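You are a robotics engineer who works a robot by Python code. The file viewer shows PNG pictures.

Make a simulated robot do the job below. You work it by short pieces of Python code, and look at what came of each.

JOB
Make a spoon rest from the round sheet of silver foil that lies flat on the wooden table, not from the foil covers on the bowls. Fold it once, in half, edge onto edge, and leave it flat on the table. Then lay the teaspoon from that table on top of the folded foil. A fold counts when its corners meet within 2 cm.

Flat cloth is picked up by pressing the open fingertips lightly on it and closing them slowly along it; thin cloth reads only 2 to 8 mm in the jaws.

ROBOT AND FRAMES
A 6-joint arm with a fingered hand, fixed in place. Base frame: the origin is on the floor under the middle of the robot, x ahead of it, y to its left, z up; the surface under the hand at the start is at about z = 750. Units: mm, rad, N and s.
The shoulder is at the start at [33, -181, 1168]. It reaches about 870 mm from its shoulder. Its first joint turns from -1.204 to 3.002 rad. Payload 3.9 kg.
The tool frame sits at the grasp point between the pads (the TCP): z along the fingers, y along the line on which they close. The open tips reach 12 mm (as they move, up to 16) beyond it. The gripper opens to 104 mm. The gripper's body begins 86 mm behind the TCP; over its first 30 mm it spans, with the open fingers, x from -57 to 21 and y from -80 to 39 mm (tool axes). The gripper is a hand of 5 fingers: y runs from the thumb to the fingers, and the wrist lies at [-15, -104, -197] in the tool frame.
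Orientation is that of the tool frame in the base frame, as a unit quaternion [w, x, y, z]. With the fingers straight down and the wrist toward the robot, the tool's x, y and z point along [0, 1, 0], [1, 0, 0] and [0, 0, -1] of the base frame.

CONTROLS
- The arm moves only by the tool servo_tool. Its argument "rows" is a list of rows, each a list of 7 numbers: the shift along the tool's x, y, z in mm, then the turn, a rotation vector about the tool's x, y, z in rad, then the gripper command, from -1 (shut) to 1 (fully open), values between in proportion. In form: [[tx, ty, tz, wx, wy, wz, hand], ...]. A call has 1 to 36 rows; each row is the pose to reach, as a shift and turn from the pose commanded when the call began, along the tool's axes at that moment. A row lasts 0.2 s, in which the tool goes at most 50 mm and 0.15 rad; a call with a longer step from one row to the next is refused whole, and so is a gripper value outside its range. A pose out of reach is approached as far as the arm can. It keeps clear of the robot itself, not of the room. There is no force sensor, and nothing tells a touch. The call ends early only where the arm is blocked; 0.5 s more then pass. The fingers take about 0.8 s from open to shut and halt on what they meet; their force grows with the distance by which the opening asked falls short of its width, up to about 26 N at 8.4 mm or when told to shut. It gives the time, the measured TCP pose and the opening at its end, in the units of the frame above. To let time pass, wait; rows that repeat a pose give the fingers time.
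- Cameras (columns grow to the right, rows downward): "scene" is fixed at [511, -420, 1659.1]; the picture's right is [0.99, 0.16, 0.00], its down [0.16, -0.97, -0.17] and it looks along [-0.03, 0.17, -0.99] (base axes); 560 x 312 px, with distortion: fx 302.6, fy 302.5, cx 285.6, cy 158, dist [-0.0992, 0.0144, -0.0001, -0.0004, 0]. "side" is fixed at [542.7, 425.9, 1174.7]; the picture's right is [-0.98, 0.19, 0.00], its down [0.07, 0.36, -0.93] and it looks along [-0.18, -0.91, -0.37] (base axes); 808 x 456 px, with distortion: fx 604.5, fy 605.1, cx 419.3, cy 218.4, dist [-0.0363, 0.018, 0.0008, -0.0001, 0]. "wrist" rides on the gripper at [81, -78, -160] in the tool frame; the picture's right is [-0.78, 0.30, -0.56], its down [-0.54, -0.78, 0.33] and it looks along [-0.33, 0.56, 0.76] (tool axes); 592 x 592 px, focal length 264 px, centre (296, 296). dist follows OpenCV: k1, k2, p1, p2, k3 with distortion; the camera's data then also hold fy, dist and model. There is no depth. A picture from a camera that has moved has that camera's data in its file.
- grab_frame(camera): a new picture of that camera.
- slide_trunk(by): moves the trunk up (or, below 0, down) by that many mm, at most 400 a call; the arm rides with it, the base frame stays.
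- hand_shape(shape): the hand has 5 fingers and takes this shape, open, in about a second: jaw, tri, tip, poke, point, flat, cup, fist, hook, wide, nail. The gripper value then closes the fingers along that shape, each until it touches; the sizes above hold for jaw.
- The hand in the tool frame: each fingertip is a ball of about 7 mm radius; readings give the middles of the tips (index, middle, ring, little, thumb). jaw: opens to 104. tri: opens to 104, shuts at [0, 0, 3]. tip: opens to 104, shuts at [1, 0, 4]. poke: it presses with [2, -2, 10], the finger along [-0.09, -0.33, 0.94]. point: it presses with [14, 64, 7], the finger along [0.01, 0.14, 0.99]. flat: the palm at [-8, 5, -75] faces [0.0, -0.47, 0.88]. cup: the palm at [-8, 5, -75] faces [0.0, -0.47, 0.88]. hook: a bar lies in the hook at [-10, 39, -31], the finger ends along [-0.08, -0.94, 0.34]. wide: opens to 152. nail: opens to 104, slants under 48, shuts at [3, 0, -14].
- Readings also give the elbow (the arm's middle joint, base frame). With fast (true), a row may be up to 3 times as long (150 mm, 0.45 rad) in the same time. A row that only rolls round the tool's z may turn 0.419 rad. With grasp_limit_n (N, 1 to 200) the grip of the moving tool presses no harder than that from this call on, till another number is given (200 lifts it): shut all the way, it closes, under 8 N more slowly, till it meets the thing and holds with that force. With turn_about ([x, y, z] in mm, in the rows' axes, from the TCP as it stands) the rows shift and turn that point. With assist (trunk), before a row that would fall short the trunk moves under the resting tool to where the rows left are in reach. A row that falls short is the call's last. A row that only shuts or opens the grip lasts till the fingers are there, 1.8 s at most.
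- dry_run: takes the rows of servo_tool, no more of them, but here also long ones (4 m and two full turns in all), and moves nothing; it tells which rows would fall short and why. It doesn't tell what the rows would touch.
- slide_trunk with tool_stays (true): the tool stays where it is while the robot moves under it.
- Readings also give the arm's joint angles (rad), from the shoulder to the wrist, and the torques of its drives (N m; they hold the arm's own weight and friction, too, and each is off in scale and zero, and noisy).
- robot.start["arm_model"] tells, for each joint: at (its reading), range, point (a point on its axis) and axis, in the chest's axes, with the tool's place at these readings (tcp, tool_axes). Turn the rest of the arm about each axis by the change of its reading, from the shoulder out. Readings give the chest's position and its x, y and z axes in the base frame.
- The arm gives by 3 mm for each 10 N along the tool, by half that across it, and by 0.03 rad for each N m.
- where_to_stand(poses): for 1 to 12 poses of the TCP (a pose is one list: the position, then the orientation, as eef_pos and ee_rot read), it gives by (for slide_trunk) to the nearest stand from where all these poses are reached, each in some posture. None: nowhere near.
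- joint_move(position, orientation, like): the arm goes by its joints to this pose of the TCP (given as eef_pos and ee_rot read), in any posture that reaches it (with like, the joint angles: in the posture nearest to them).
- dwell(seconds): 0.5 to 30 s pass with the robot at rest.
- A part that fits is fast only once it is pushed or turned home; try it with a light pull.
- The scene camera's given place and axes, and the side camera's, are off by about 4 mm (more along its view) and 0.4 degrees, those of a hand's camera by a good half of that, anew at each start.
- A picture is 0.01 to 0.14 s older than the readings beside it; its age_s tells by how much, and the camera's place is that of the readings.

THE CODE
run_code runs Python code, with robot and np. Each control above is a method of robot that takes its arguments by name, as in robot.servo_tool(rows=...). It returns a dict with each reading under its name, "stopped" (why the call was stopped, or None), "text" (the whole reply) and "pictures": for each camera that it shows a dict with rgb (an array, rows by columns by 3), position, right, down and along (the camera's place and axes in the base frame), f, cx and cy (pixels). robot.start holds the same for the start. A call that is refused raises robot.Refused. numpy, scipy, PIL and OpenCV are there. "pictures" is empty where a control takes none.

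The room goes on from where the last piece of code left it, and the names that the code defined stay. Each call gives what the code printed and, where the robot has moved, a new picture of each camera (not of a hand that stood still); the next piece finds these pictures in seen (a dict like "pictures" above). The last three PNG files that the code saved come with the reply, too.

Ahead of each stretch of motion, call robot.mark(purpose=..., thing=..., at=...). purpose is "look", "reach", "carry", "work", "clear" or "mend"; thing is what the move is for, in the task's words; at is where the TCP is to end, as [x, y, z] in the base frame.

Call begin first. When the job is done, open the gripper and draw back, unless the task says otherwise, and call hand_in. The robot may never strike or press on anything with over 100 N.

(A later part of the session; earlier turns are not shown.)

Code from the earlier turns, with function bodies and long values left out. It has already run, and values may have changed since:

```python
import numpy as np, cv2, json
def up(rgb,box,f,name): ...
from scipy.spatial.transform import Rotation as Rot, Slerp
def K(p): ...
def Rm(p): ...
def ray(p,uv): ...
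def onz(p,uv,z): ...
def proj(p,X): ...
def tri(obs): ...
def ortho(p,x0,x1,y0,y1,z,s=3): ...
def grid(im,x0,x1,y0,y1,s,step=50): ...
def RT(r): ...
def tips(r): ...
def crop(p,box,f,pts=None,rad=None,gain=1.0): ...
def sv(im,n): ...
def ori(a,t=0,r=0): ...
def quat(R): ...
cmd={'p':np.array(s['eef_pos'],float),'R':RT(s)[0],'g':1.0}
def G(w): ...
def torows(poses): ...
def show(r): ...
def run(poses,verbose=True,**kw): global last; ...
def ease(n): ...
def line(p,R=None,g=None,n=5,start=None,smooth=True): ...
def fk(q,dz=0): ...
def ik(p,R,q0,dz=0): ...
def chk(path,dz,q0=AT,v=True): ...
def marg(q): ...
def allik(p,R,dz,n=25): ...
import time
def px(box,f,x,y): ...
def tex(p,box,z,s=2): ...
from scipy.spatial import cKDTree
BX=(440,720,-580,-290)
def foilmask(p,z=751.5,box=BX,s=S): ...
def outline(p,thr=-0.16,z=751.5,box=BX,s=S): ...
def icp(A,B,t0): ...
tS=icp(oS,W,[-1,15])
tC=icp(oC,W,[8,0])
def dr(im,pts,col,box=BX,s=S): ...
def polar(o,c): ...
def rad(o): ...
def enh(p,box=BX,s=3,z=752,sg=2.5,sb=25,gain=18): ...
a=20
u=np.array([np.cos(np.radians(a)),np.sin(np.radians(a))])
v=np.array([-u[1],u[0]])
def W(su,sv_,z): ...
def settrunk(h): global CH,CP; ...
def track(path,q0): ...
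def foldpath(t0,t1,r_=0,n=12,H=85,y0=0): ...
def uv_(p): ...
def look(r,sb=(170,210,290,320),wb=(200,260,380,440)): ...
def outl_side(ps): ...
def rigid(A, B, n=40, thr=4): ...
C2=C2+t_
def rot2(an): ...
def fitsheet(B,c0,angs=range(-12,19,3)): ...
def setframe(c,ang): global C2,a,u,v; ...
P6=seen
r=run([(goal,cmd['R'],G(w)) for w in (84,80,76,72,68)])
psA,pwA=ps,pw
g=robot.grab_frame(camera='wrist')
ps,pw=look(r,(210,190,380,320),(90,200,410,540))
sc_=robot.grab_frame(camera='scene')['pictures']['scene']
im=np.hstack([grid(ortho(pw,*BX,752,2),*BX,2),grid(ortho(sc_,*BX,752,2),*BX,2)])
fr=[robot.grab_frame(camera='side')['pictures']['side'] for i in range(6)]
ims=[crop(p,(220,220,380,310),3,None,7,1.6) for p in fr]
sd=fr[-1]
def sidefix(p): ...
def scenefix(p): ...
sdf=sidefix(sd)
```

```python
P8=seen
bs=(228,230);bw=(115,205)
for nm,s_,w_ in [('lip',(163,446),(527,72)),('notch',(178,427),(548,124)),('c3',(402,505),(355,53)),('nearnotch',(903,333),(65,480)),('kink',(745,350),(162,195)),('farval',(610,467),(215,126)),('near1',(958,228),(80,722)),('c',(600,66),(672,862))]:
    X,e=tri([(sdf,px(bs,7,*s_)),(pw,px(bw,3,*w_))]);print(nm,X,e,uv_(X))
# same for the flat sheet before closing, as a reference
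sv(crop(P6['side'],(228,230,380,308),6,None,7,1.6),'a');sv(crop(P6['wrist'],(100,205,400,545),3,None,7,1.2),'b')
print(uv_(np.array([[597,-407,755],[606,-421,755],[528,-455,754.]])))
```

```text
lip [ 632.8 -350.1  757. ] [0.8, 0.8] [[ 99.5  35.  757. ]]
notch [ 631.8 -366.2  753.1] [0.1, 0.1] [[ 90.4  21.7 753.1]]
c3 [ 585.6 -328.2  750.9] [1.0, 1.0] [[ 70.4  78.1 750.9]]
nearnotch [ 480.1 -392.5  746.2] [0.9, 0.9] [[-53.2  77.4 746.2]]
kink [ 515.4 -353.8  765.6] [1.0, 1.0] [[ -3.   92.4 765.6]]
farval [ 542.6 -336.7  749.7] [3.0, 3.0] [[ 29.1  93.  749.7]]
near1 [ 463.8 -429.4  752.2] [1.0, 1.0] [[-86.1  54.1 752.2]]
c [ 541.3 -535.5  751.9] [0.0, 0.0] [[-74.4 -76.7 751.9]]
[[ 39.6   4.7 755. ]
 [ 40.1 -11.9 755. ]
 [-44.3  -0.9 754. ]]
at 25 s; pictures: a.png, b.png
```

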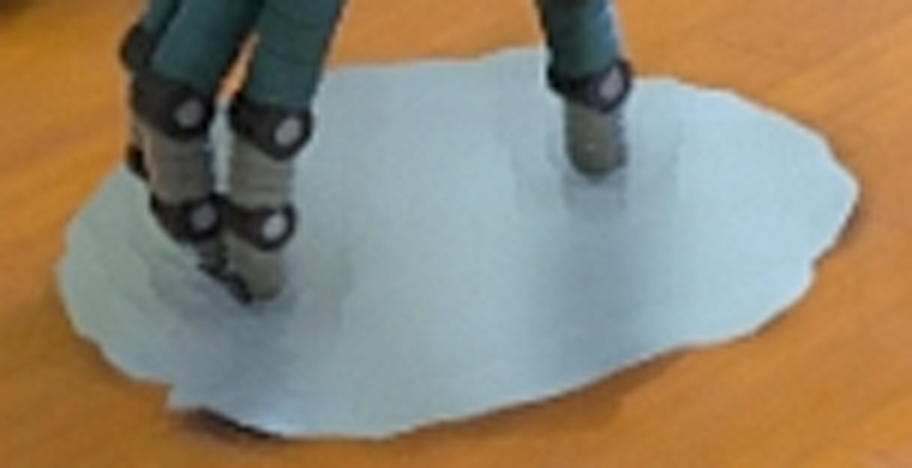

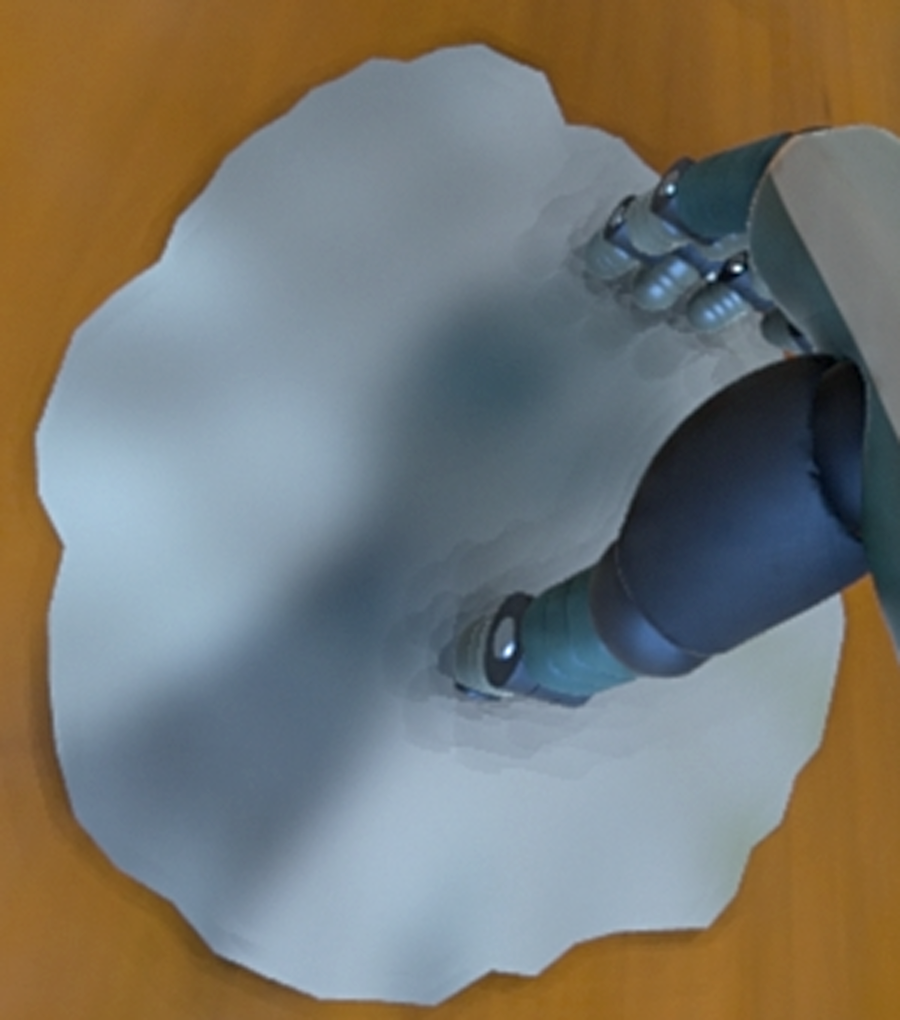

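```python
goal=W(-1.5,-2,758)
robot.mark(purpose='work',thing='pinch up the fold line of the round foil',at=goal.round(1).tolist())
p0=cmd['p'].copy()
ws=(63,58,53,48,43,38,33,28)
r=run([(p0+(goal-p0)*(i+1)/len(ws),cmd['R'],G(w)) for i,w in enumerate(ws)]);print(uv_(tips(r)))
time.sleep(1.5)
ps,pw=look(r,(210,190,380,320),(90,200,410,540))
print(robot.dry_run(rows=[[0,0,0,0,0,0,cmd['g']]])['text'])
```

```text
t 29.7 stopped None pos [ 564.9 -433.   759.8] err [-0.3  0.9  1.8] roterr(deg) [ 0.3 -0.1  0. ] w 21.2
 tips tool [[5.9, 14.5, 2.1], [-10.6, 17.3, 3.1], [-26.8, 16.2, 0.0], [-43.7, 17.6, -12.1], [0.7, -7.2, 0.2]]
 tips world [[574.3, -420.4, 758.2], [585.3, -433.1, 757.2], [592.6, -447.6, 760.2], [602.2, -461.6, 772.3], [558.4, -436.1, 759.4]]
 q [-0.513, 2.054, 0.0, 1.461, -0.031, 0.489, 1.677] tau [10.46, 7.72, -0.38, -3.81, 0.48, 0.08, -0.07]
[[ 13.2   4.8 758.2]
 [ 16.1 -11.6 757.2]
 [ 14.9 -27.9 760.2]
 [ 15.9 -44.8 772.3]
 [ -8.5  -0.4 759.4]]
every row is in reach
fingertips at the last pose, as now bent (base frame): [[575.0, -420.0, 755.0], [584.0, -434.0, 755.0], [588.0, -451.0, 759.0], [598.0, -463.0, 771.0], [554.0, -438.0, 756.0]]
at 30 s; pictures: scene, wrist, side, a.png, b.png
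```

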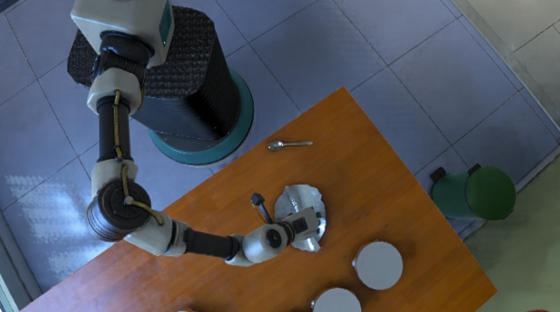

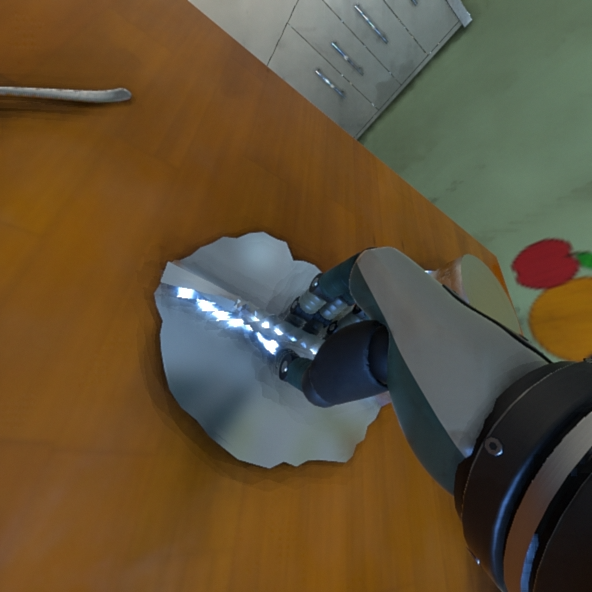

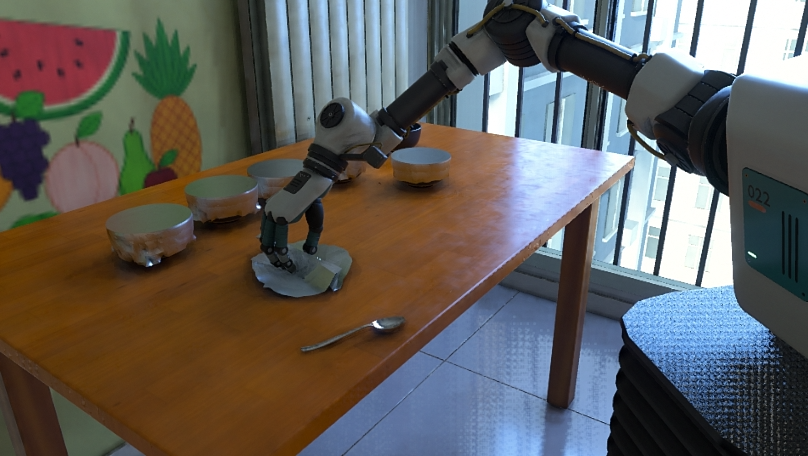

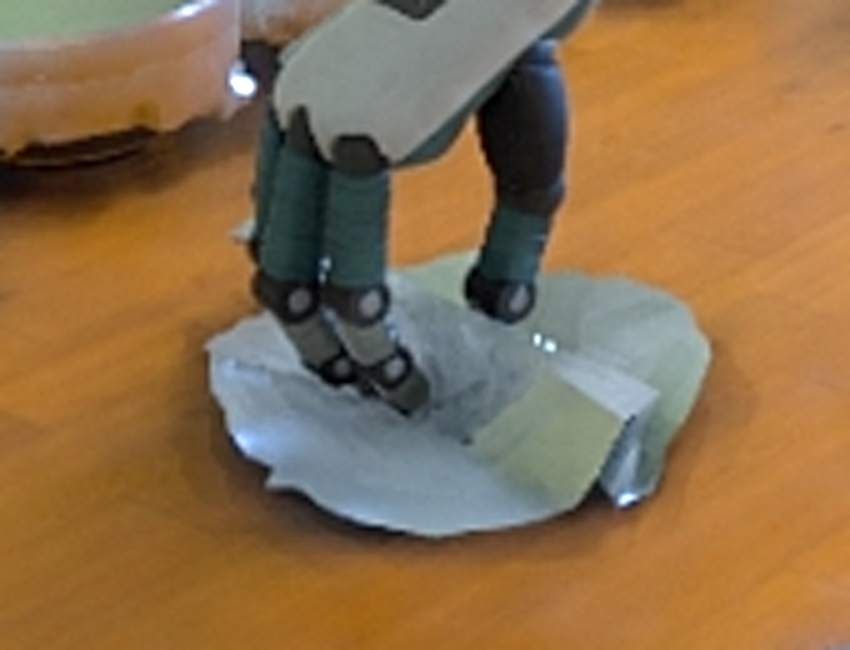

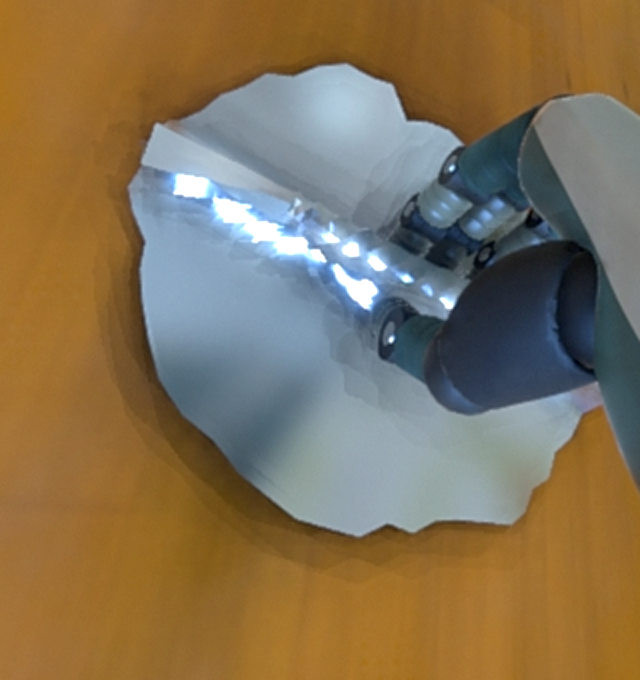

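```python
P9=seen
sv(crop(ps,(240,222,364,308),8,None,7,1.6),'a');sv(crop(pw,(140,215,405,485),3.6,None,7,1.2),'b')
sv(grid(ortho(scenefix(P9['scene']),*BX,770,3),*BX,3),'c')
```

```text
at 30 s; pictures: a.png, b.png, c.png
```

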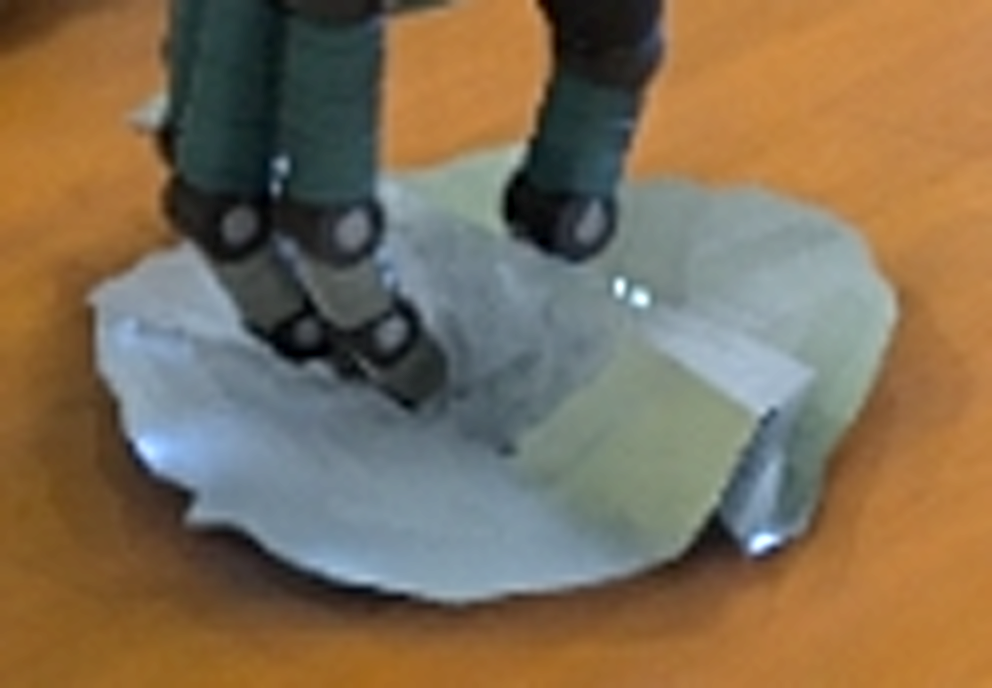

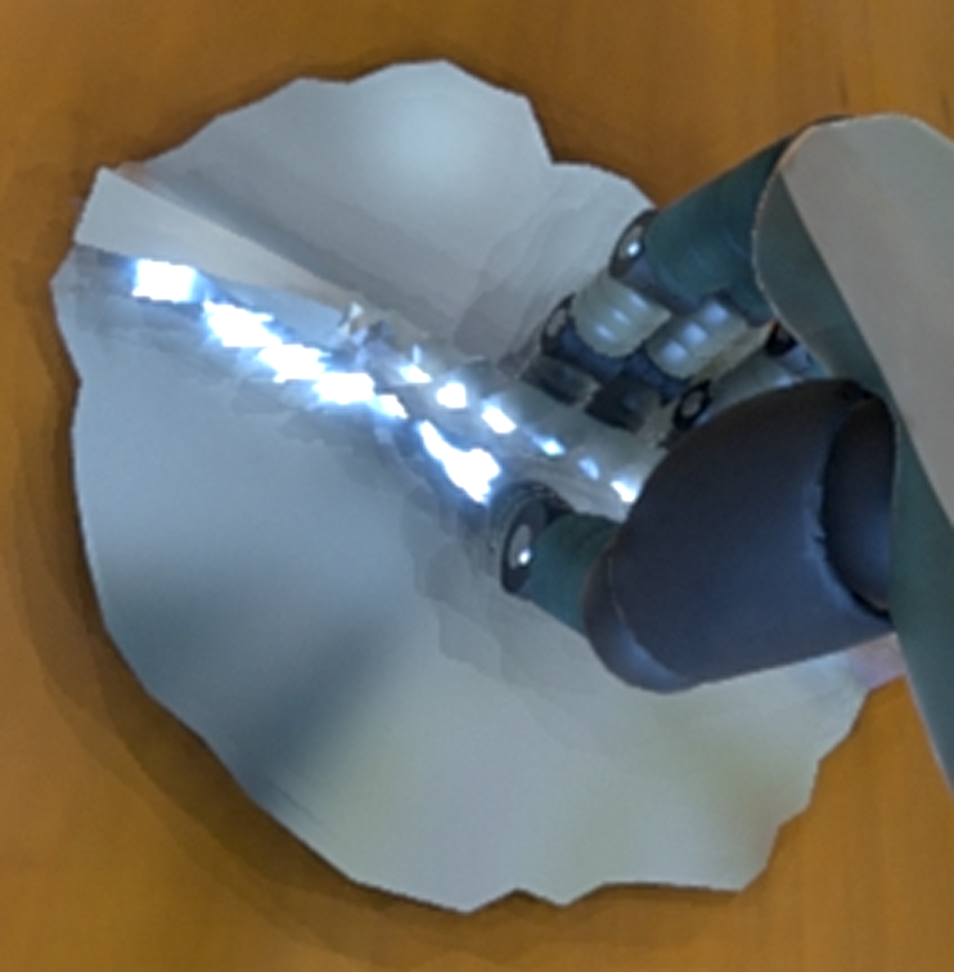

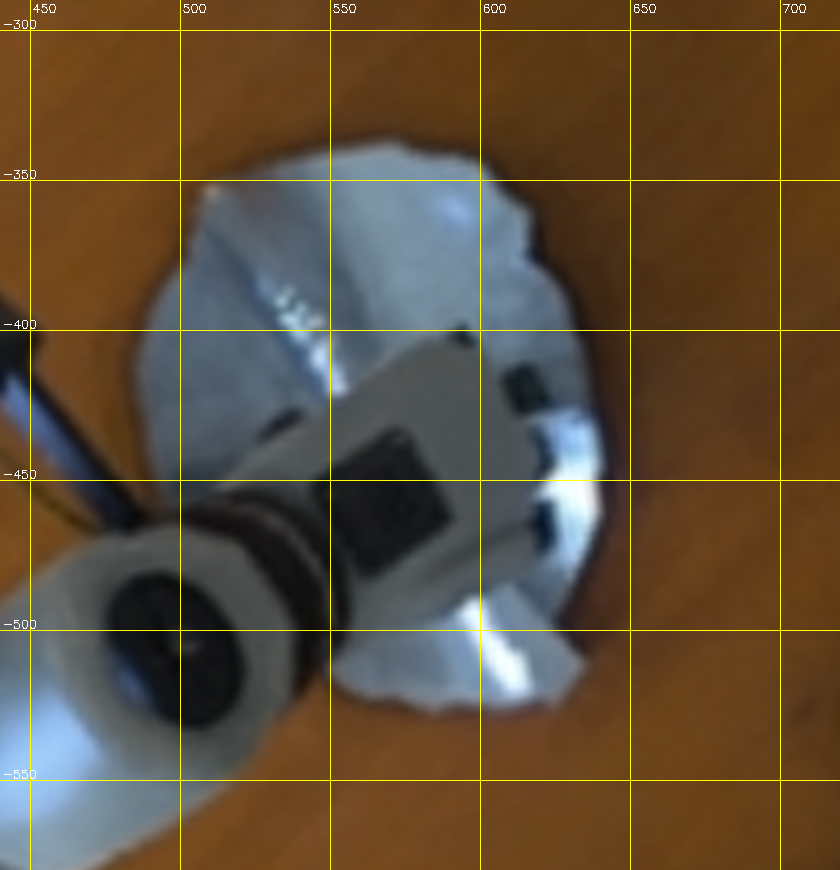

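```python
sdf=sidefix(ps);bs=(240,222);bw=(140,215)
for nm,s_,w_ in [('lip',(185,520),(527,98)),('notch',(196,492),(552,162)),('c3',(458,603),(302,78)),('apex1',(757,417),(100,168)),('apex2',(813,372),(75,243)),('nearval',(765,555),(53,288)),('nearnotch',(826,462),(78,382)),('near1',(897,305),(110,630)),('near2',(862,235),(255,800)),('near3',(755,187),(468,912)),('near4',(675,178),(565,905)),('c',(515,145),(742,890))]:
    X,e=tri([(sdf,px(bs,8,*s_)),(pw,px(bw,3.6,*w_))]);print(nm,X,e,uv_(X))
scf=scenefix(P9['scene'])
for nm,s_,xy in [('ridge far end',(130,121),(635,-510)),('farrim',(85,298),(641,-462))]:
    X,e=tri([(sdf,px(bs,8,*s_)),(scf,proj(scf,[*xy,770])[0])]);print(nm,X,e,uv_(X))
```

```text
lip [ 617.  -359.5  761.7] [0.0, 0.0] [[ 81.2  35.1 761.7]]
notch [ 616.  -375.4  758.7] [0.1, 0.1] [[ 72.2  22.  758.7]]
c3 [ 570.3 -335.9  753.3] [0.3, 0.3] [[ 53.3  79.4 753.3]]
apex1 [ 514.7 -351.   776.3] [1.1, 1.1] [[ -2.2  95.1 776.3]]
apex2 [ 504.2 -361.8  779.1] [0.7, 0.7] [[-16.7  91.3 779.1]]
nearval [ 512.1 -357.1  744.3] [3.6, 3.6] [[ -7.6  91.2 744.3]]
nearnotch [ 502.  -375.6  753.4] [0.6, 0.6] [[-25.7  80.5 753.4]]
near1 [ 485.1 -412.   766.7] [0.7, 0.7] [[-58.9  58.  766.7]]
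near2 [ 489.4 -443.6  767.2] [0.5, 0.5] [[-71.5  28.8 767.2]]
near3 [ 508.3 -480.8  762.3] [0.6, 0.6] [[-74.5 -12.9 762.3]]
near4 [ 524.  -494.6  759.3] [0.7, 0.7] [[-68.2 -32.8 759.3]]
c [ 556.6 -522.4  757.4] [0.3, 0.3] [[-54.5 -73.5 757.4]]
ridge far end [ 633.9 -509.5  775.2] [0.5, 0.5] [[  18.4 -102.2  775.2]]
farrim [ 641.9 -462.6  758.3] [0.7, 0.7] [[ 49.4 -66.1 758.3]]
at 30 s; pictures: none, as the robot has not moved
```

```python
goal=W(-1.5,-2,757.5)
robot.mark(purpose='mend',thing='spread the round foil flat again',at=goal.round(1).tolist())
r=run([(goal,cmd['R'],G(w)) for w in (36,44,52,60,68,76,84,92)]);print(uv_(tips(r)))
time.sleep(1)
ps,pw=look(r,(210,190,380,320),(90,200,410,540))
```

```text
t 35.4 stopped None pos [ 566.3 -435.8  762.9] err [ 1.1 -1.9  5.4] roterr(deg) [-0.3  0.9 -0.1] w 89.2
 tips tool [[5.8, 45.7, 5.3], [-11.2, 53.2, 5.4], [-27.7, 48.4, -0.3], [-42.3, 50.8, -15.0], [-1.0, -44.0, 4.4]]
 tips world [[602.6, -407.3, 758.1], [617.7, -418.0, 758.0], [622.1, -434.7, 763.6], [631.5, -446.1, 778.3], [529.1, -459.2, 758.1]]
 q [-0.52, 2.07, 0.0, 1.445, -0.042, 0.503, 1.702] tau [6.89, 7.15, -0.36, -3.29, 0.37, -0.29, -0.25]
[[ 44.2   1.6 758.1]
 [ 51.7 -15.4 758. ]
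 [ 46.8 -32.  763.6]
 [ 49.  -46.6 778.3]
 [-45.5  -5.1 758.1]]
at 37 s; pictures: scene, wrist, side, a.png, b.png
```

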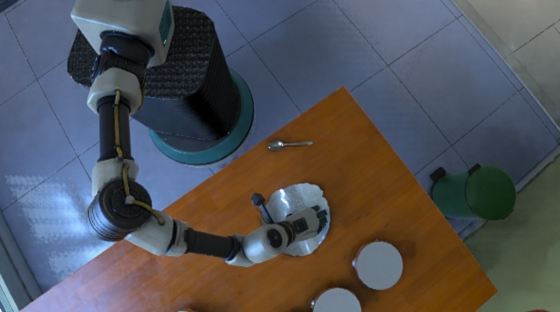

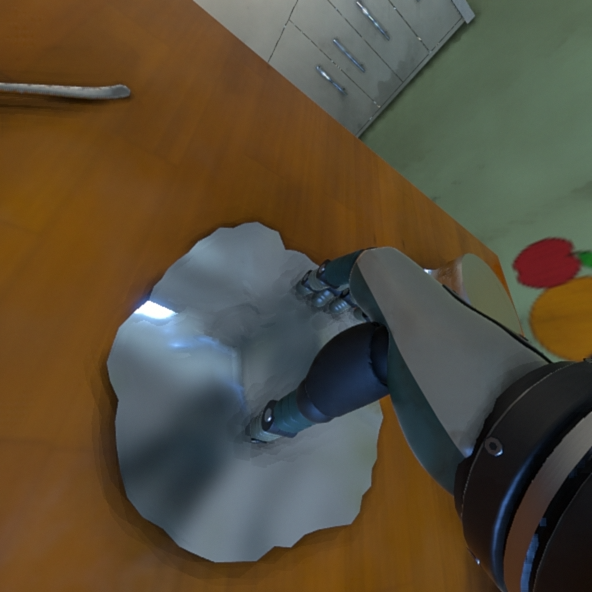

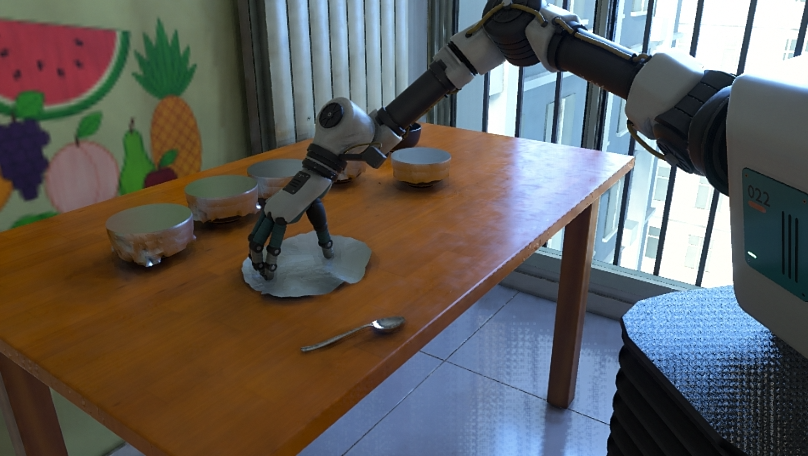

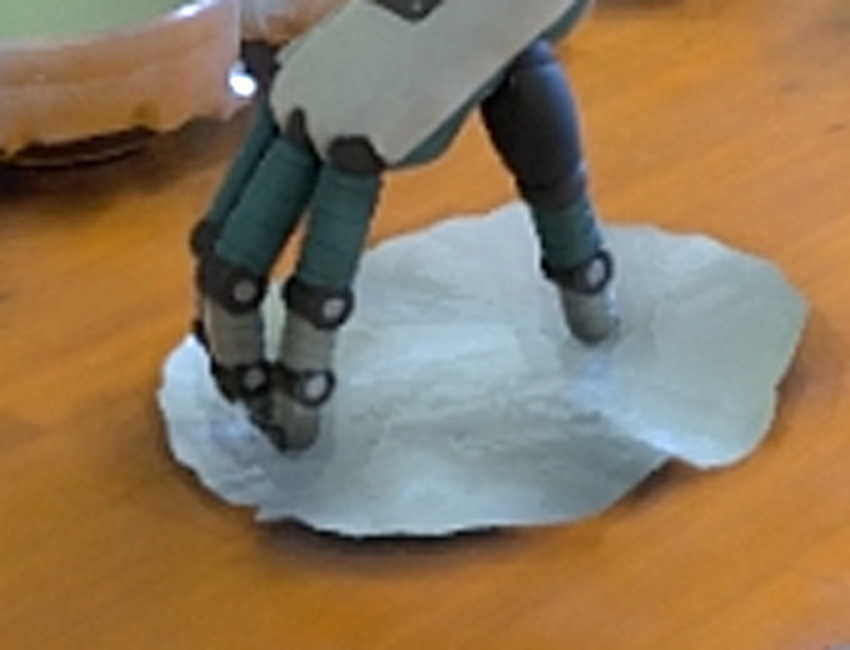

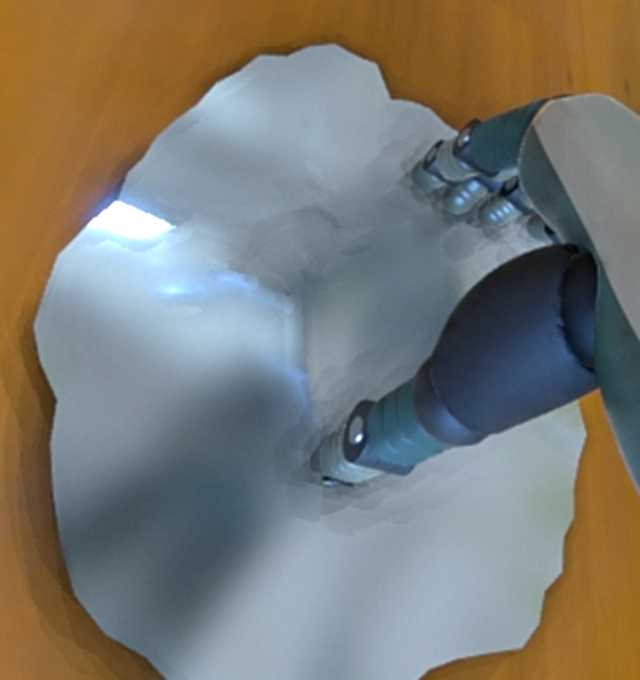

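```python
P10=seen
goal=W(-4,-3,797)
robot.mark(purpose='reach',thing='both edges of the round foil',at=goal.round(1).tolist())
r=run(line(goal,g=1.0,n=5))
r=robot.hand_shape(shape='wide');last=r;cmd['g']=1.0;show(r)
print(uv_(tips(r)))
ps,pw=look(r,(210,190,380,320),(120,200,420,500))
```

```text
t 38.2 stopped None pos [ 562.7 -435.4  798.9] err [-0.9  0.6  1.9] roterr(deg) [ 0.3  0.2 -0.1] w 101.6
 tips tool [[5.6, 58.4, 3.1], [-10.3, 58.7, 3.9], [-28.1, 58.9, -0.1], [-42.9, 57.1, -18.9], [-0.8, -59.2, 2.0]]
 tips world [[610.0, -400.5, 797.4], [618.4, -414.0, 796.5], [627.7, -429.3, 800.4], [633.3, -443.2, 819.1], [512.4, -466.5, 795.3]]
 q [-0.393, 2.028, 0.0, 1.438, -0.23, 0.581, 1.862] tau [12.26, 10.23, -0.33, -5.62, 1.21, -0.18, -0.05]
t 39.1 stopped None pos [ 562.8 -435.4  799. ] err [-0.8  0.6  2. ] roterr(deg) [0.1 0.3 0. ] w 151.1
 tips tool [[6.1, 82.3, -14.3], [-10.9, 82.2, -11.5], [-28.3, 81.6, -15.5], [-45.2, 74.3, -32.9], [-0.2, -83.9, -14.6]]
 tips world [[629.9, -388.0, 815.2], [638.6, -402.6, 812.4], [647.0, -417.8, 816.3], [649.2, -436.4, 833.4], [490.8, -479.0, 811.7]]
 q [-0.393, 2.028, 0.0, 1.438, -0.23, 0.581, 1.862] tau [11.84, 9.99, -0.38, -5.19, 1.2, -0.3, -0.12]
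[[ 77.6   4.  815.2]
 [ 77.5 -13.  812.4]
 [ 76.9 -30.4 816.3]
 [ 69.2 -47.3 833.4]
 [-88.6  -2.3 811.7]]
at 39 s; pictures: scene, wrist, side, a.png, b.png
```

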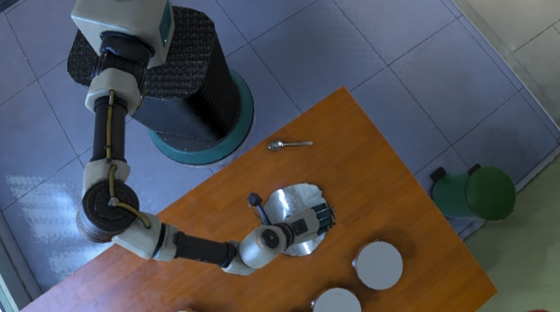

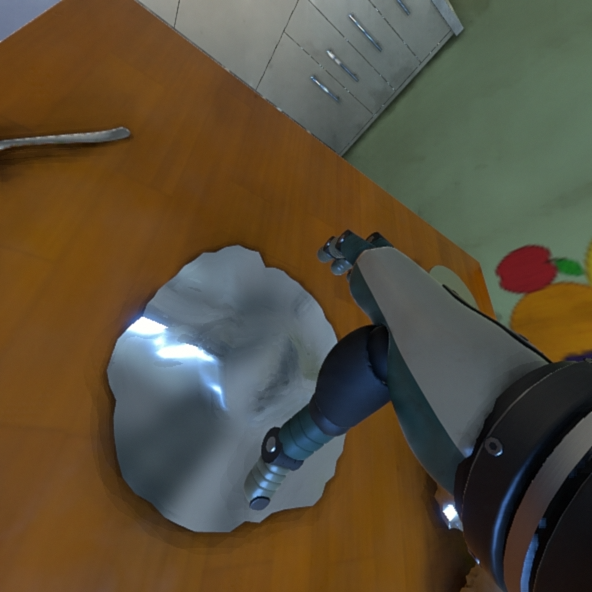

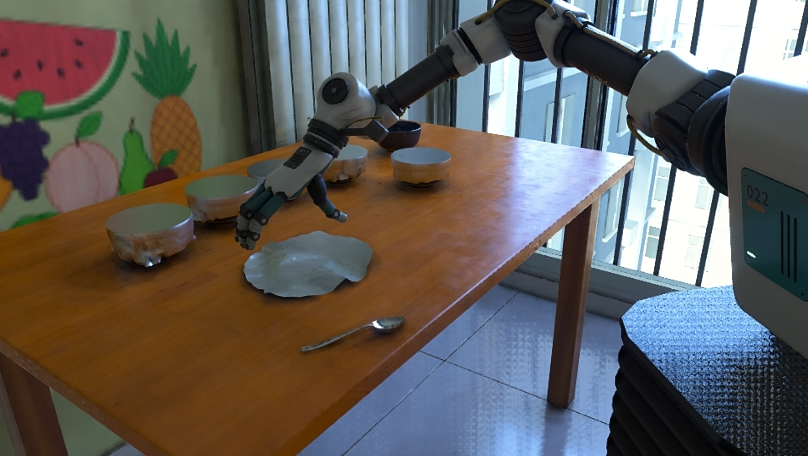

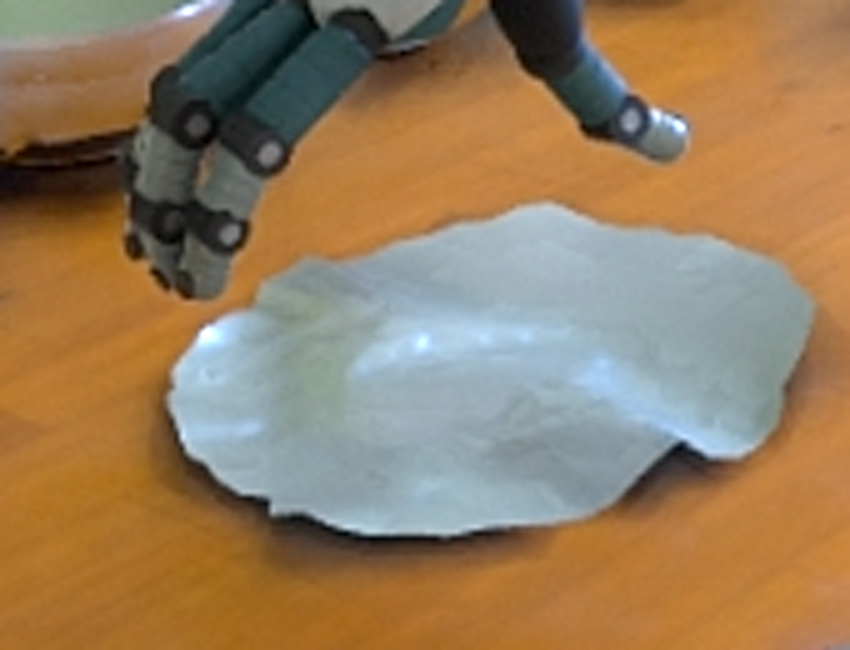

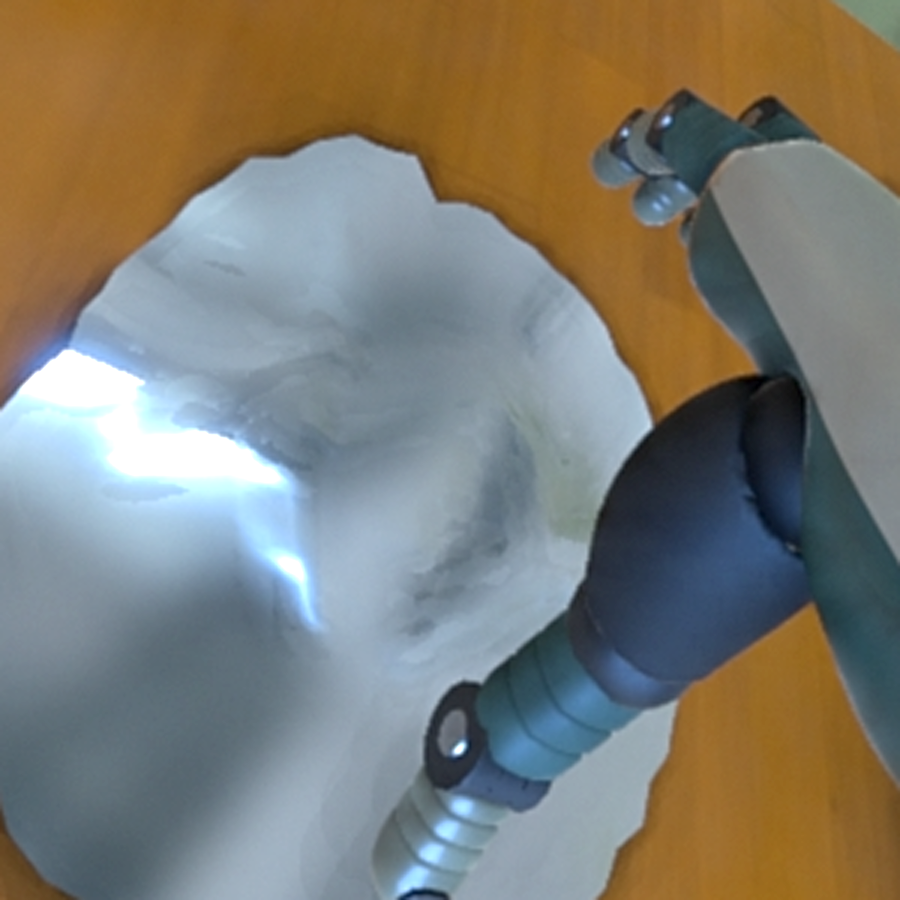

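```python
P11=seen
sv(crop(P11['side'],(236,222,382,306),7,None,7,1.6),'a');sv(crop(P11['wrist'],(95,235,365,545),3.2,None,7,1.2),'b')
def mask_img(p,thr=-0.16):
    im=p['rgb'].astype(np.float32);return cv2.GaussianBlur((im[...,2]-im[...,0])/(im.sum(2)+1),(0,0),0.6)
def contour_px(p,seedX,thr=-0.16,f=4):
    v_=cv2.resize(mask_img(p),None,fx=f,fy=f,interpolation=cv2.INTER_CUBIC)
    m=(v_>thr).astype(np.uint8);sp=(proj(p,seedX)[0]+.5)*f
    for c in cv2.findContours(m,cv2.RETR_EXTERNAL,cv2.CHAIN_APPROX_NONE)[0]:
        if cv2.pointPolygonTest(c,(float(sp[0]),float(sp[1])),False)>0: return (c[:,0,:]+.5)/f-.5
def rimheights(pw,ps,seedX,step=40):
    cw=contour_px(pw,seedX);cs=contour_px(ps,seedX);T=cKDTree(cs);out=[]
    zs=np.arange(744,800,.5)
    for q in cw[::step]:
        Xs=np.array([onz(pw,q,z)[0] for z in zs]);d=T.query(proj(ps,Xs))[0];i=d.argmin()
        if d[i]<0.6 and np.hypot(*(Xs[i][:2]-C2))<125: out.append(Xs[i])
    return np.array(out)
rh=rimheights(P11['wrist'],sidefix(P11['side']),[540,-420,755])
print(uv_(rh).round(0).astype(int).tolist())
sv(grid(ortho(scenefix(P11['scene']),*BX,760,3),*BX,3),'c')
```

```text
[[49, -72, 758], [45, -53, 774], [46, -39, 780], [72, -46, 755], [77, -35, 757], [81, -22, 756], [85, -9, 756], [85, 5, 755], [86, 17, 754], [82, 28, 754], [83, 37, 754], [86, 47, 757], [83, 56, 755], [79, 66, 756], [72, 73, 754], [62, 78, 754], [55, 84, 754], [45, 89, 754], [34, 92, 754], [25, 94, 752], [15, 95, 751], [4, 97, 754], [-6, 98, 756], [-14, 100, 756], [-20, 103, 758], [-28, 103, 757], [-34, 101, 755], [-40, 99, 753], [-47, 97, 754], [-53, 95, 755], [-60, 93, 761], [-69, 87, 798], [-69, 85, 765], [-73, 80, 762], [-77, 77, 763], [-82, 75, 766], [-86, 72, 770], [-90, 69, 778], [-94, 66, 774], [-111, 41, 761], [-112, 35, 763], [-114,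 29, 762], [-117, 22, 762], [-118, 16, 764], [-119, 9, 763], [-119, 3, 762], [-118, -3, 762], [-117, -10, 762], [-116, -15, 763], [-113, -21, 764], [-109, -26, 764], [-108, -34, 762], [-104, -40, 762], [-100, -47, 762], [-97, -54, 762], [-94, -62, 762], [-92, -69, 764], [-88, -76, 765], [-81, -83, 764], [-74, -86, 762], [-65, -96, 758], [-58, -96, 758], [-48, -103, 754], [-39, -106, 753], [-30, -108, 750], [-20, -116, 750]]
at 39 s; pictures: a.png, b.png, c.png
```

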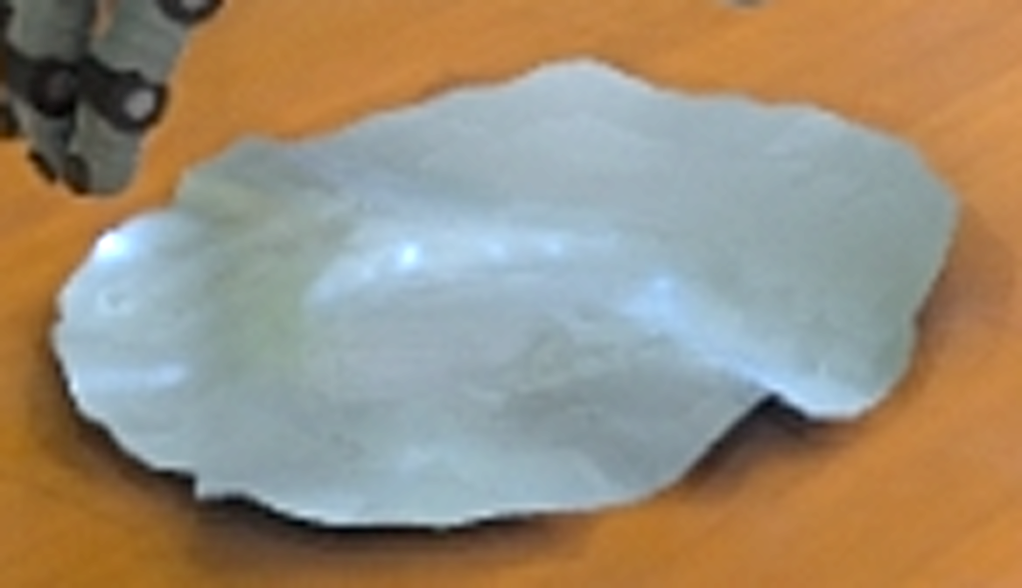

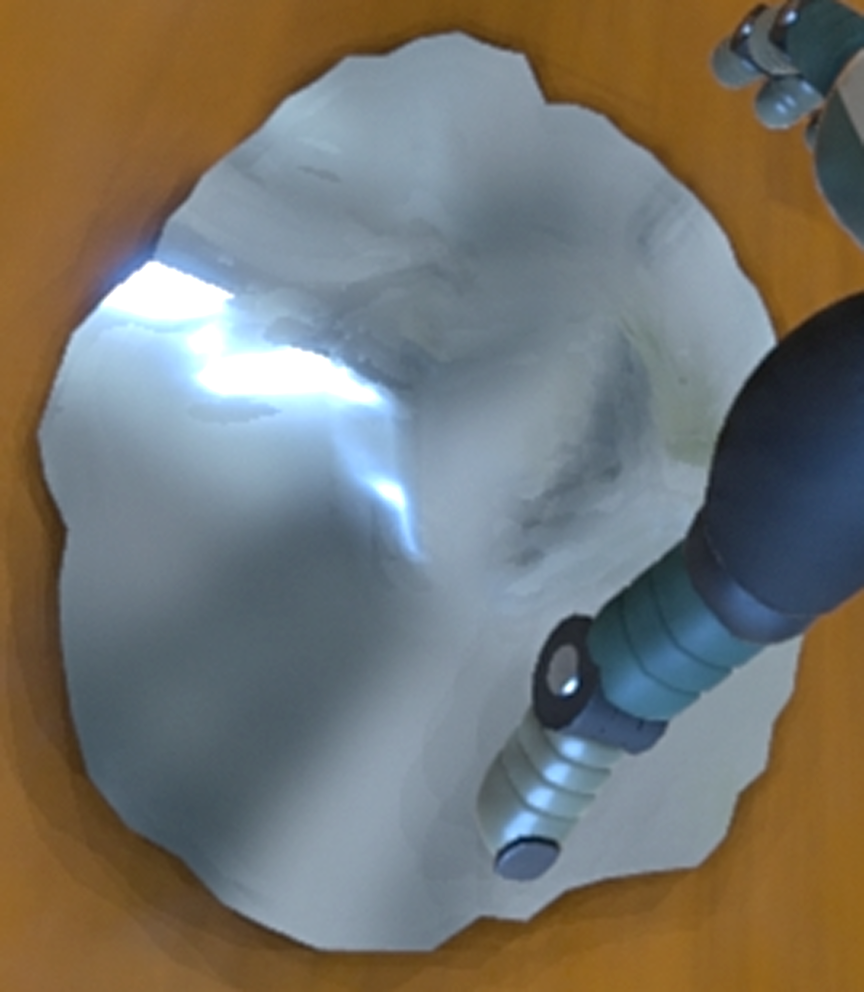

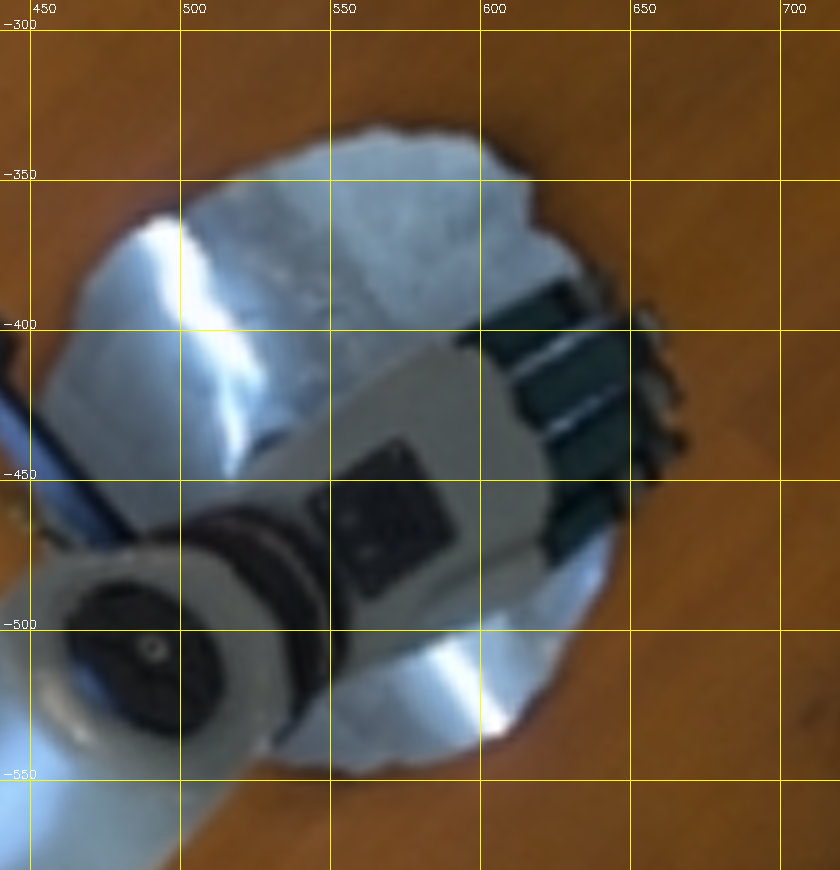

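```python
setframe(C2-17*u-3*v,32.0)
goal=W(0.8,-0.5,741)
robot.mark(purpose='reach',thing='both edges of the round foil',at=goal.round(1).tolist())
p0=cmd['p'].copy();Rg=ori(a,-1.5);sl=Slerp([0,1],Rot.concatenate([cmd['R'],Rg]))
ks=[0.12,0.42,0.75,0.95,1,1,1,1,1];zs=[795,789,780,770,761,753,747,743,741]
pp=[(np.r_[(p0+(goal-p0)*k)[:2],z],sl(k),1.0) for k,z in zip(ks,zs)]
dr_=robot.dry_run(rows=torows(pp))['text'];print(dr_)
if dr_.startswith('every row'):
    r=run(pp);print(uv_(tips(r)))
    ps,pw=look(r,(210,190,390,320),(80,200,420,570))
```

```text
every row is in reach
fingertips at the last pose, as now bent (base frame): [[618.0, -394.0, 758.0], [627.0, -408.0, 756.0], [636.0, -423.0, 759.0], [638.0, -442.0, 776.0], [482.0, -487.0, 754.0]]
t 41.6 stopped None pos [ 553.6 -441.6  743.1] err [0.2 1.1 2.1] roterr(deg) [-0.3  0.5  0.1] w 151.6
 tips tool [[6.1, 82.3, -14.3], [-12.0, 83.4, -13.6], [-27.4, 82.9, -17.3], [-45.1, 75.9, -35.9], [-0.1, -84.6, -15.3]]
 tips world [[619.9, -392.8, 758.7], [630.4, -407.6, 758.0], [638.1, -420.9, 761.7], [641.4, -439.8, 780.2], [481.8, -486.8, 757.0]]
 q [-0.536, 2.019, 0.0, 1.454, -0.04, 0.497, 1.632] tau [9.17, 7.7, -0.41, -4.59, 0.72, -0.06, -0.14]
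[[ 83.6   6.6 758.7]
 [ 84.7 -11.5 758. ]
 [ 84.2 -26.9 761.7]
 [ 76.9 -44.6 780.2]
 [-83.3   0.1 757. ]]
at 42 s; pictures: scene, wrist, side, a.png, b.png
```

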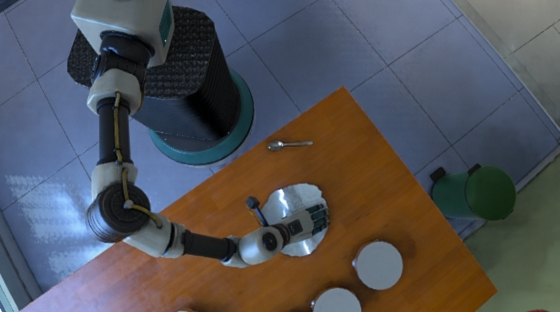

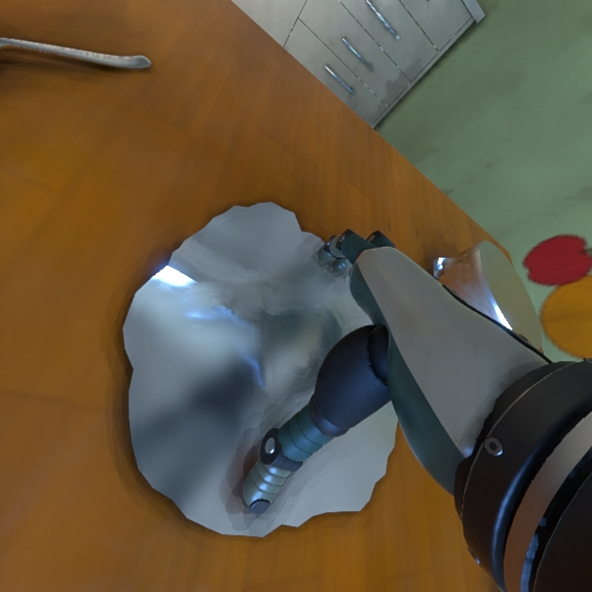

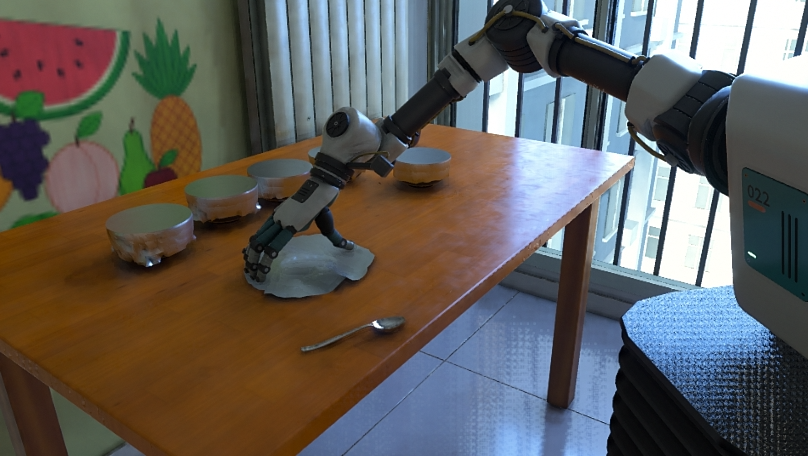

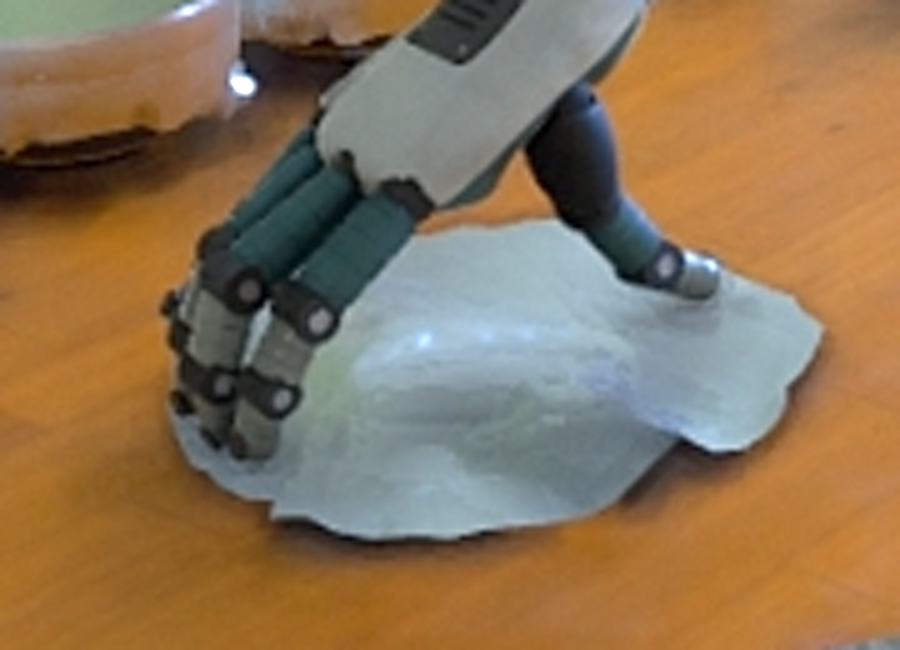

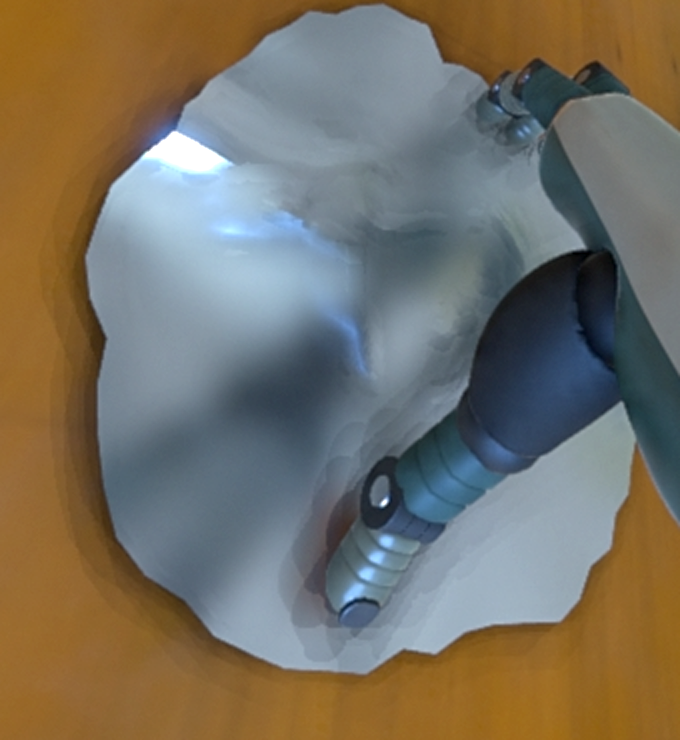

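```python
def GW(w): return float(np.clip(w/152*2-1,-1,1))
def zw(w): return float(np.interp(w,[0,88,104,112,120,128,136,144,152],[3.8,3.8,3,0.9,-1.5,-4,-6.7,-9.7,-13]))
def pose_w(w,du=0.8,extra=0): return (W(du,-0.5,740+13+zw(w)+extra),cmd['R'],GW(w))
robot.mark(purpose='work',thing='fold the round foil in half',at=pose_w(128)[0].round(1).tolist())
r=run([pose_w(w) for w in (148,144,140,136,132,128)]);print(uv_(tips(r)))
time.sleep(1)
ps,pw=look(r,(210,190,390,320),(80,200,420,570))
```

```text
t 43.5 stopped None pos [ 553.4 -442.4  756.7] err [-0.   0.3  7.7] roterr(deg) [-0.7  1.4 -0.1] w 121.1
 tips tool [[5.3, 57.1, 0.3], [-10.7, 65.3, -2.0], [-26.4, 66.1, -2.2], [-43.6, 63.0, -22.8], [0.1, -59.8, 0.2]]
 tips world [[599.0, -407.7, 756.4], [614.5, -416.9, 758.6], [623.5, -429.8, 758.8], [630.0, -446.1, 779.4], [502.6, -474.0, 756.6]]
 q [-0.513, 2.032, 0.0, 1.431, -0.101, 0.532, 1.705] tau [3.95, 6.29, -0.35, -2.03, 0.04, -0.46, -0.33]
[[ 58.1   5.  756.4]
 [ 66.3 -11.  758.6]
 [ 67.  -26.7 758.8]
 [ 63.9 -43.9 779.4]
 [-58.8  -0.1 756.6]]
at 45 s; pictures: scene, wrist, side, a.png, b.png
```

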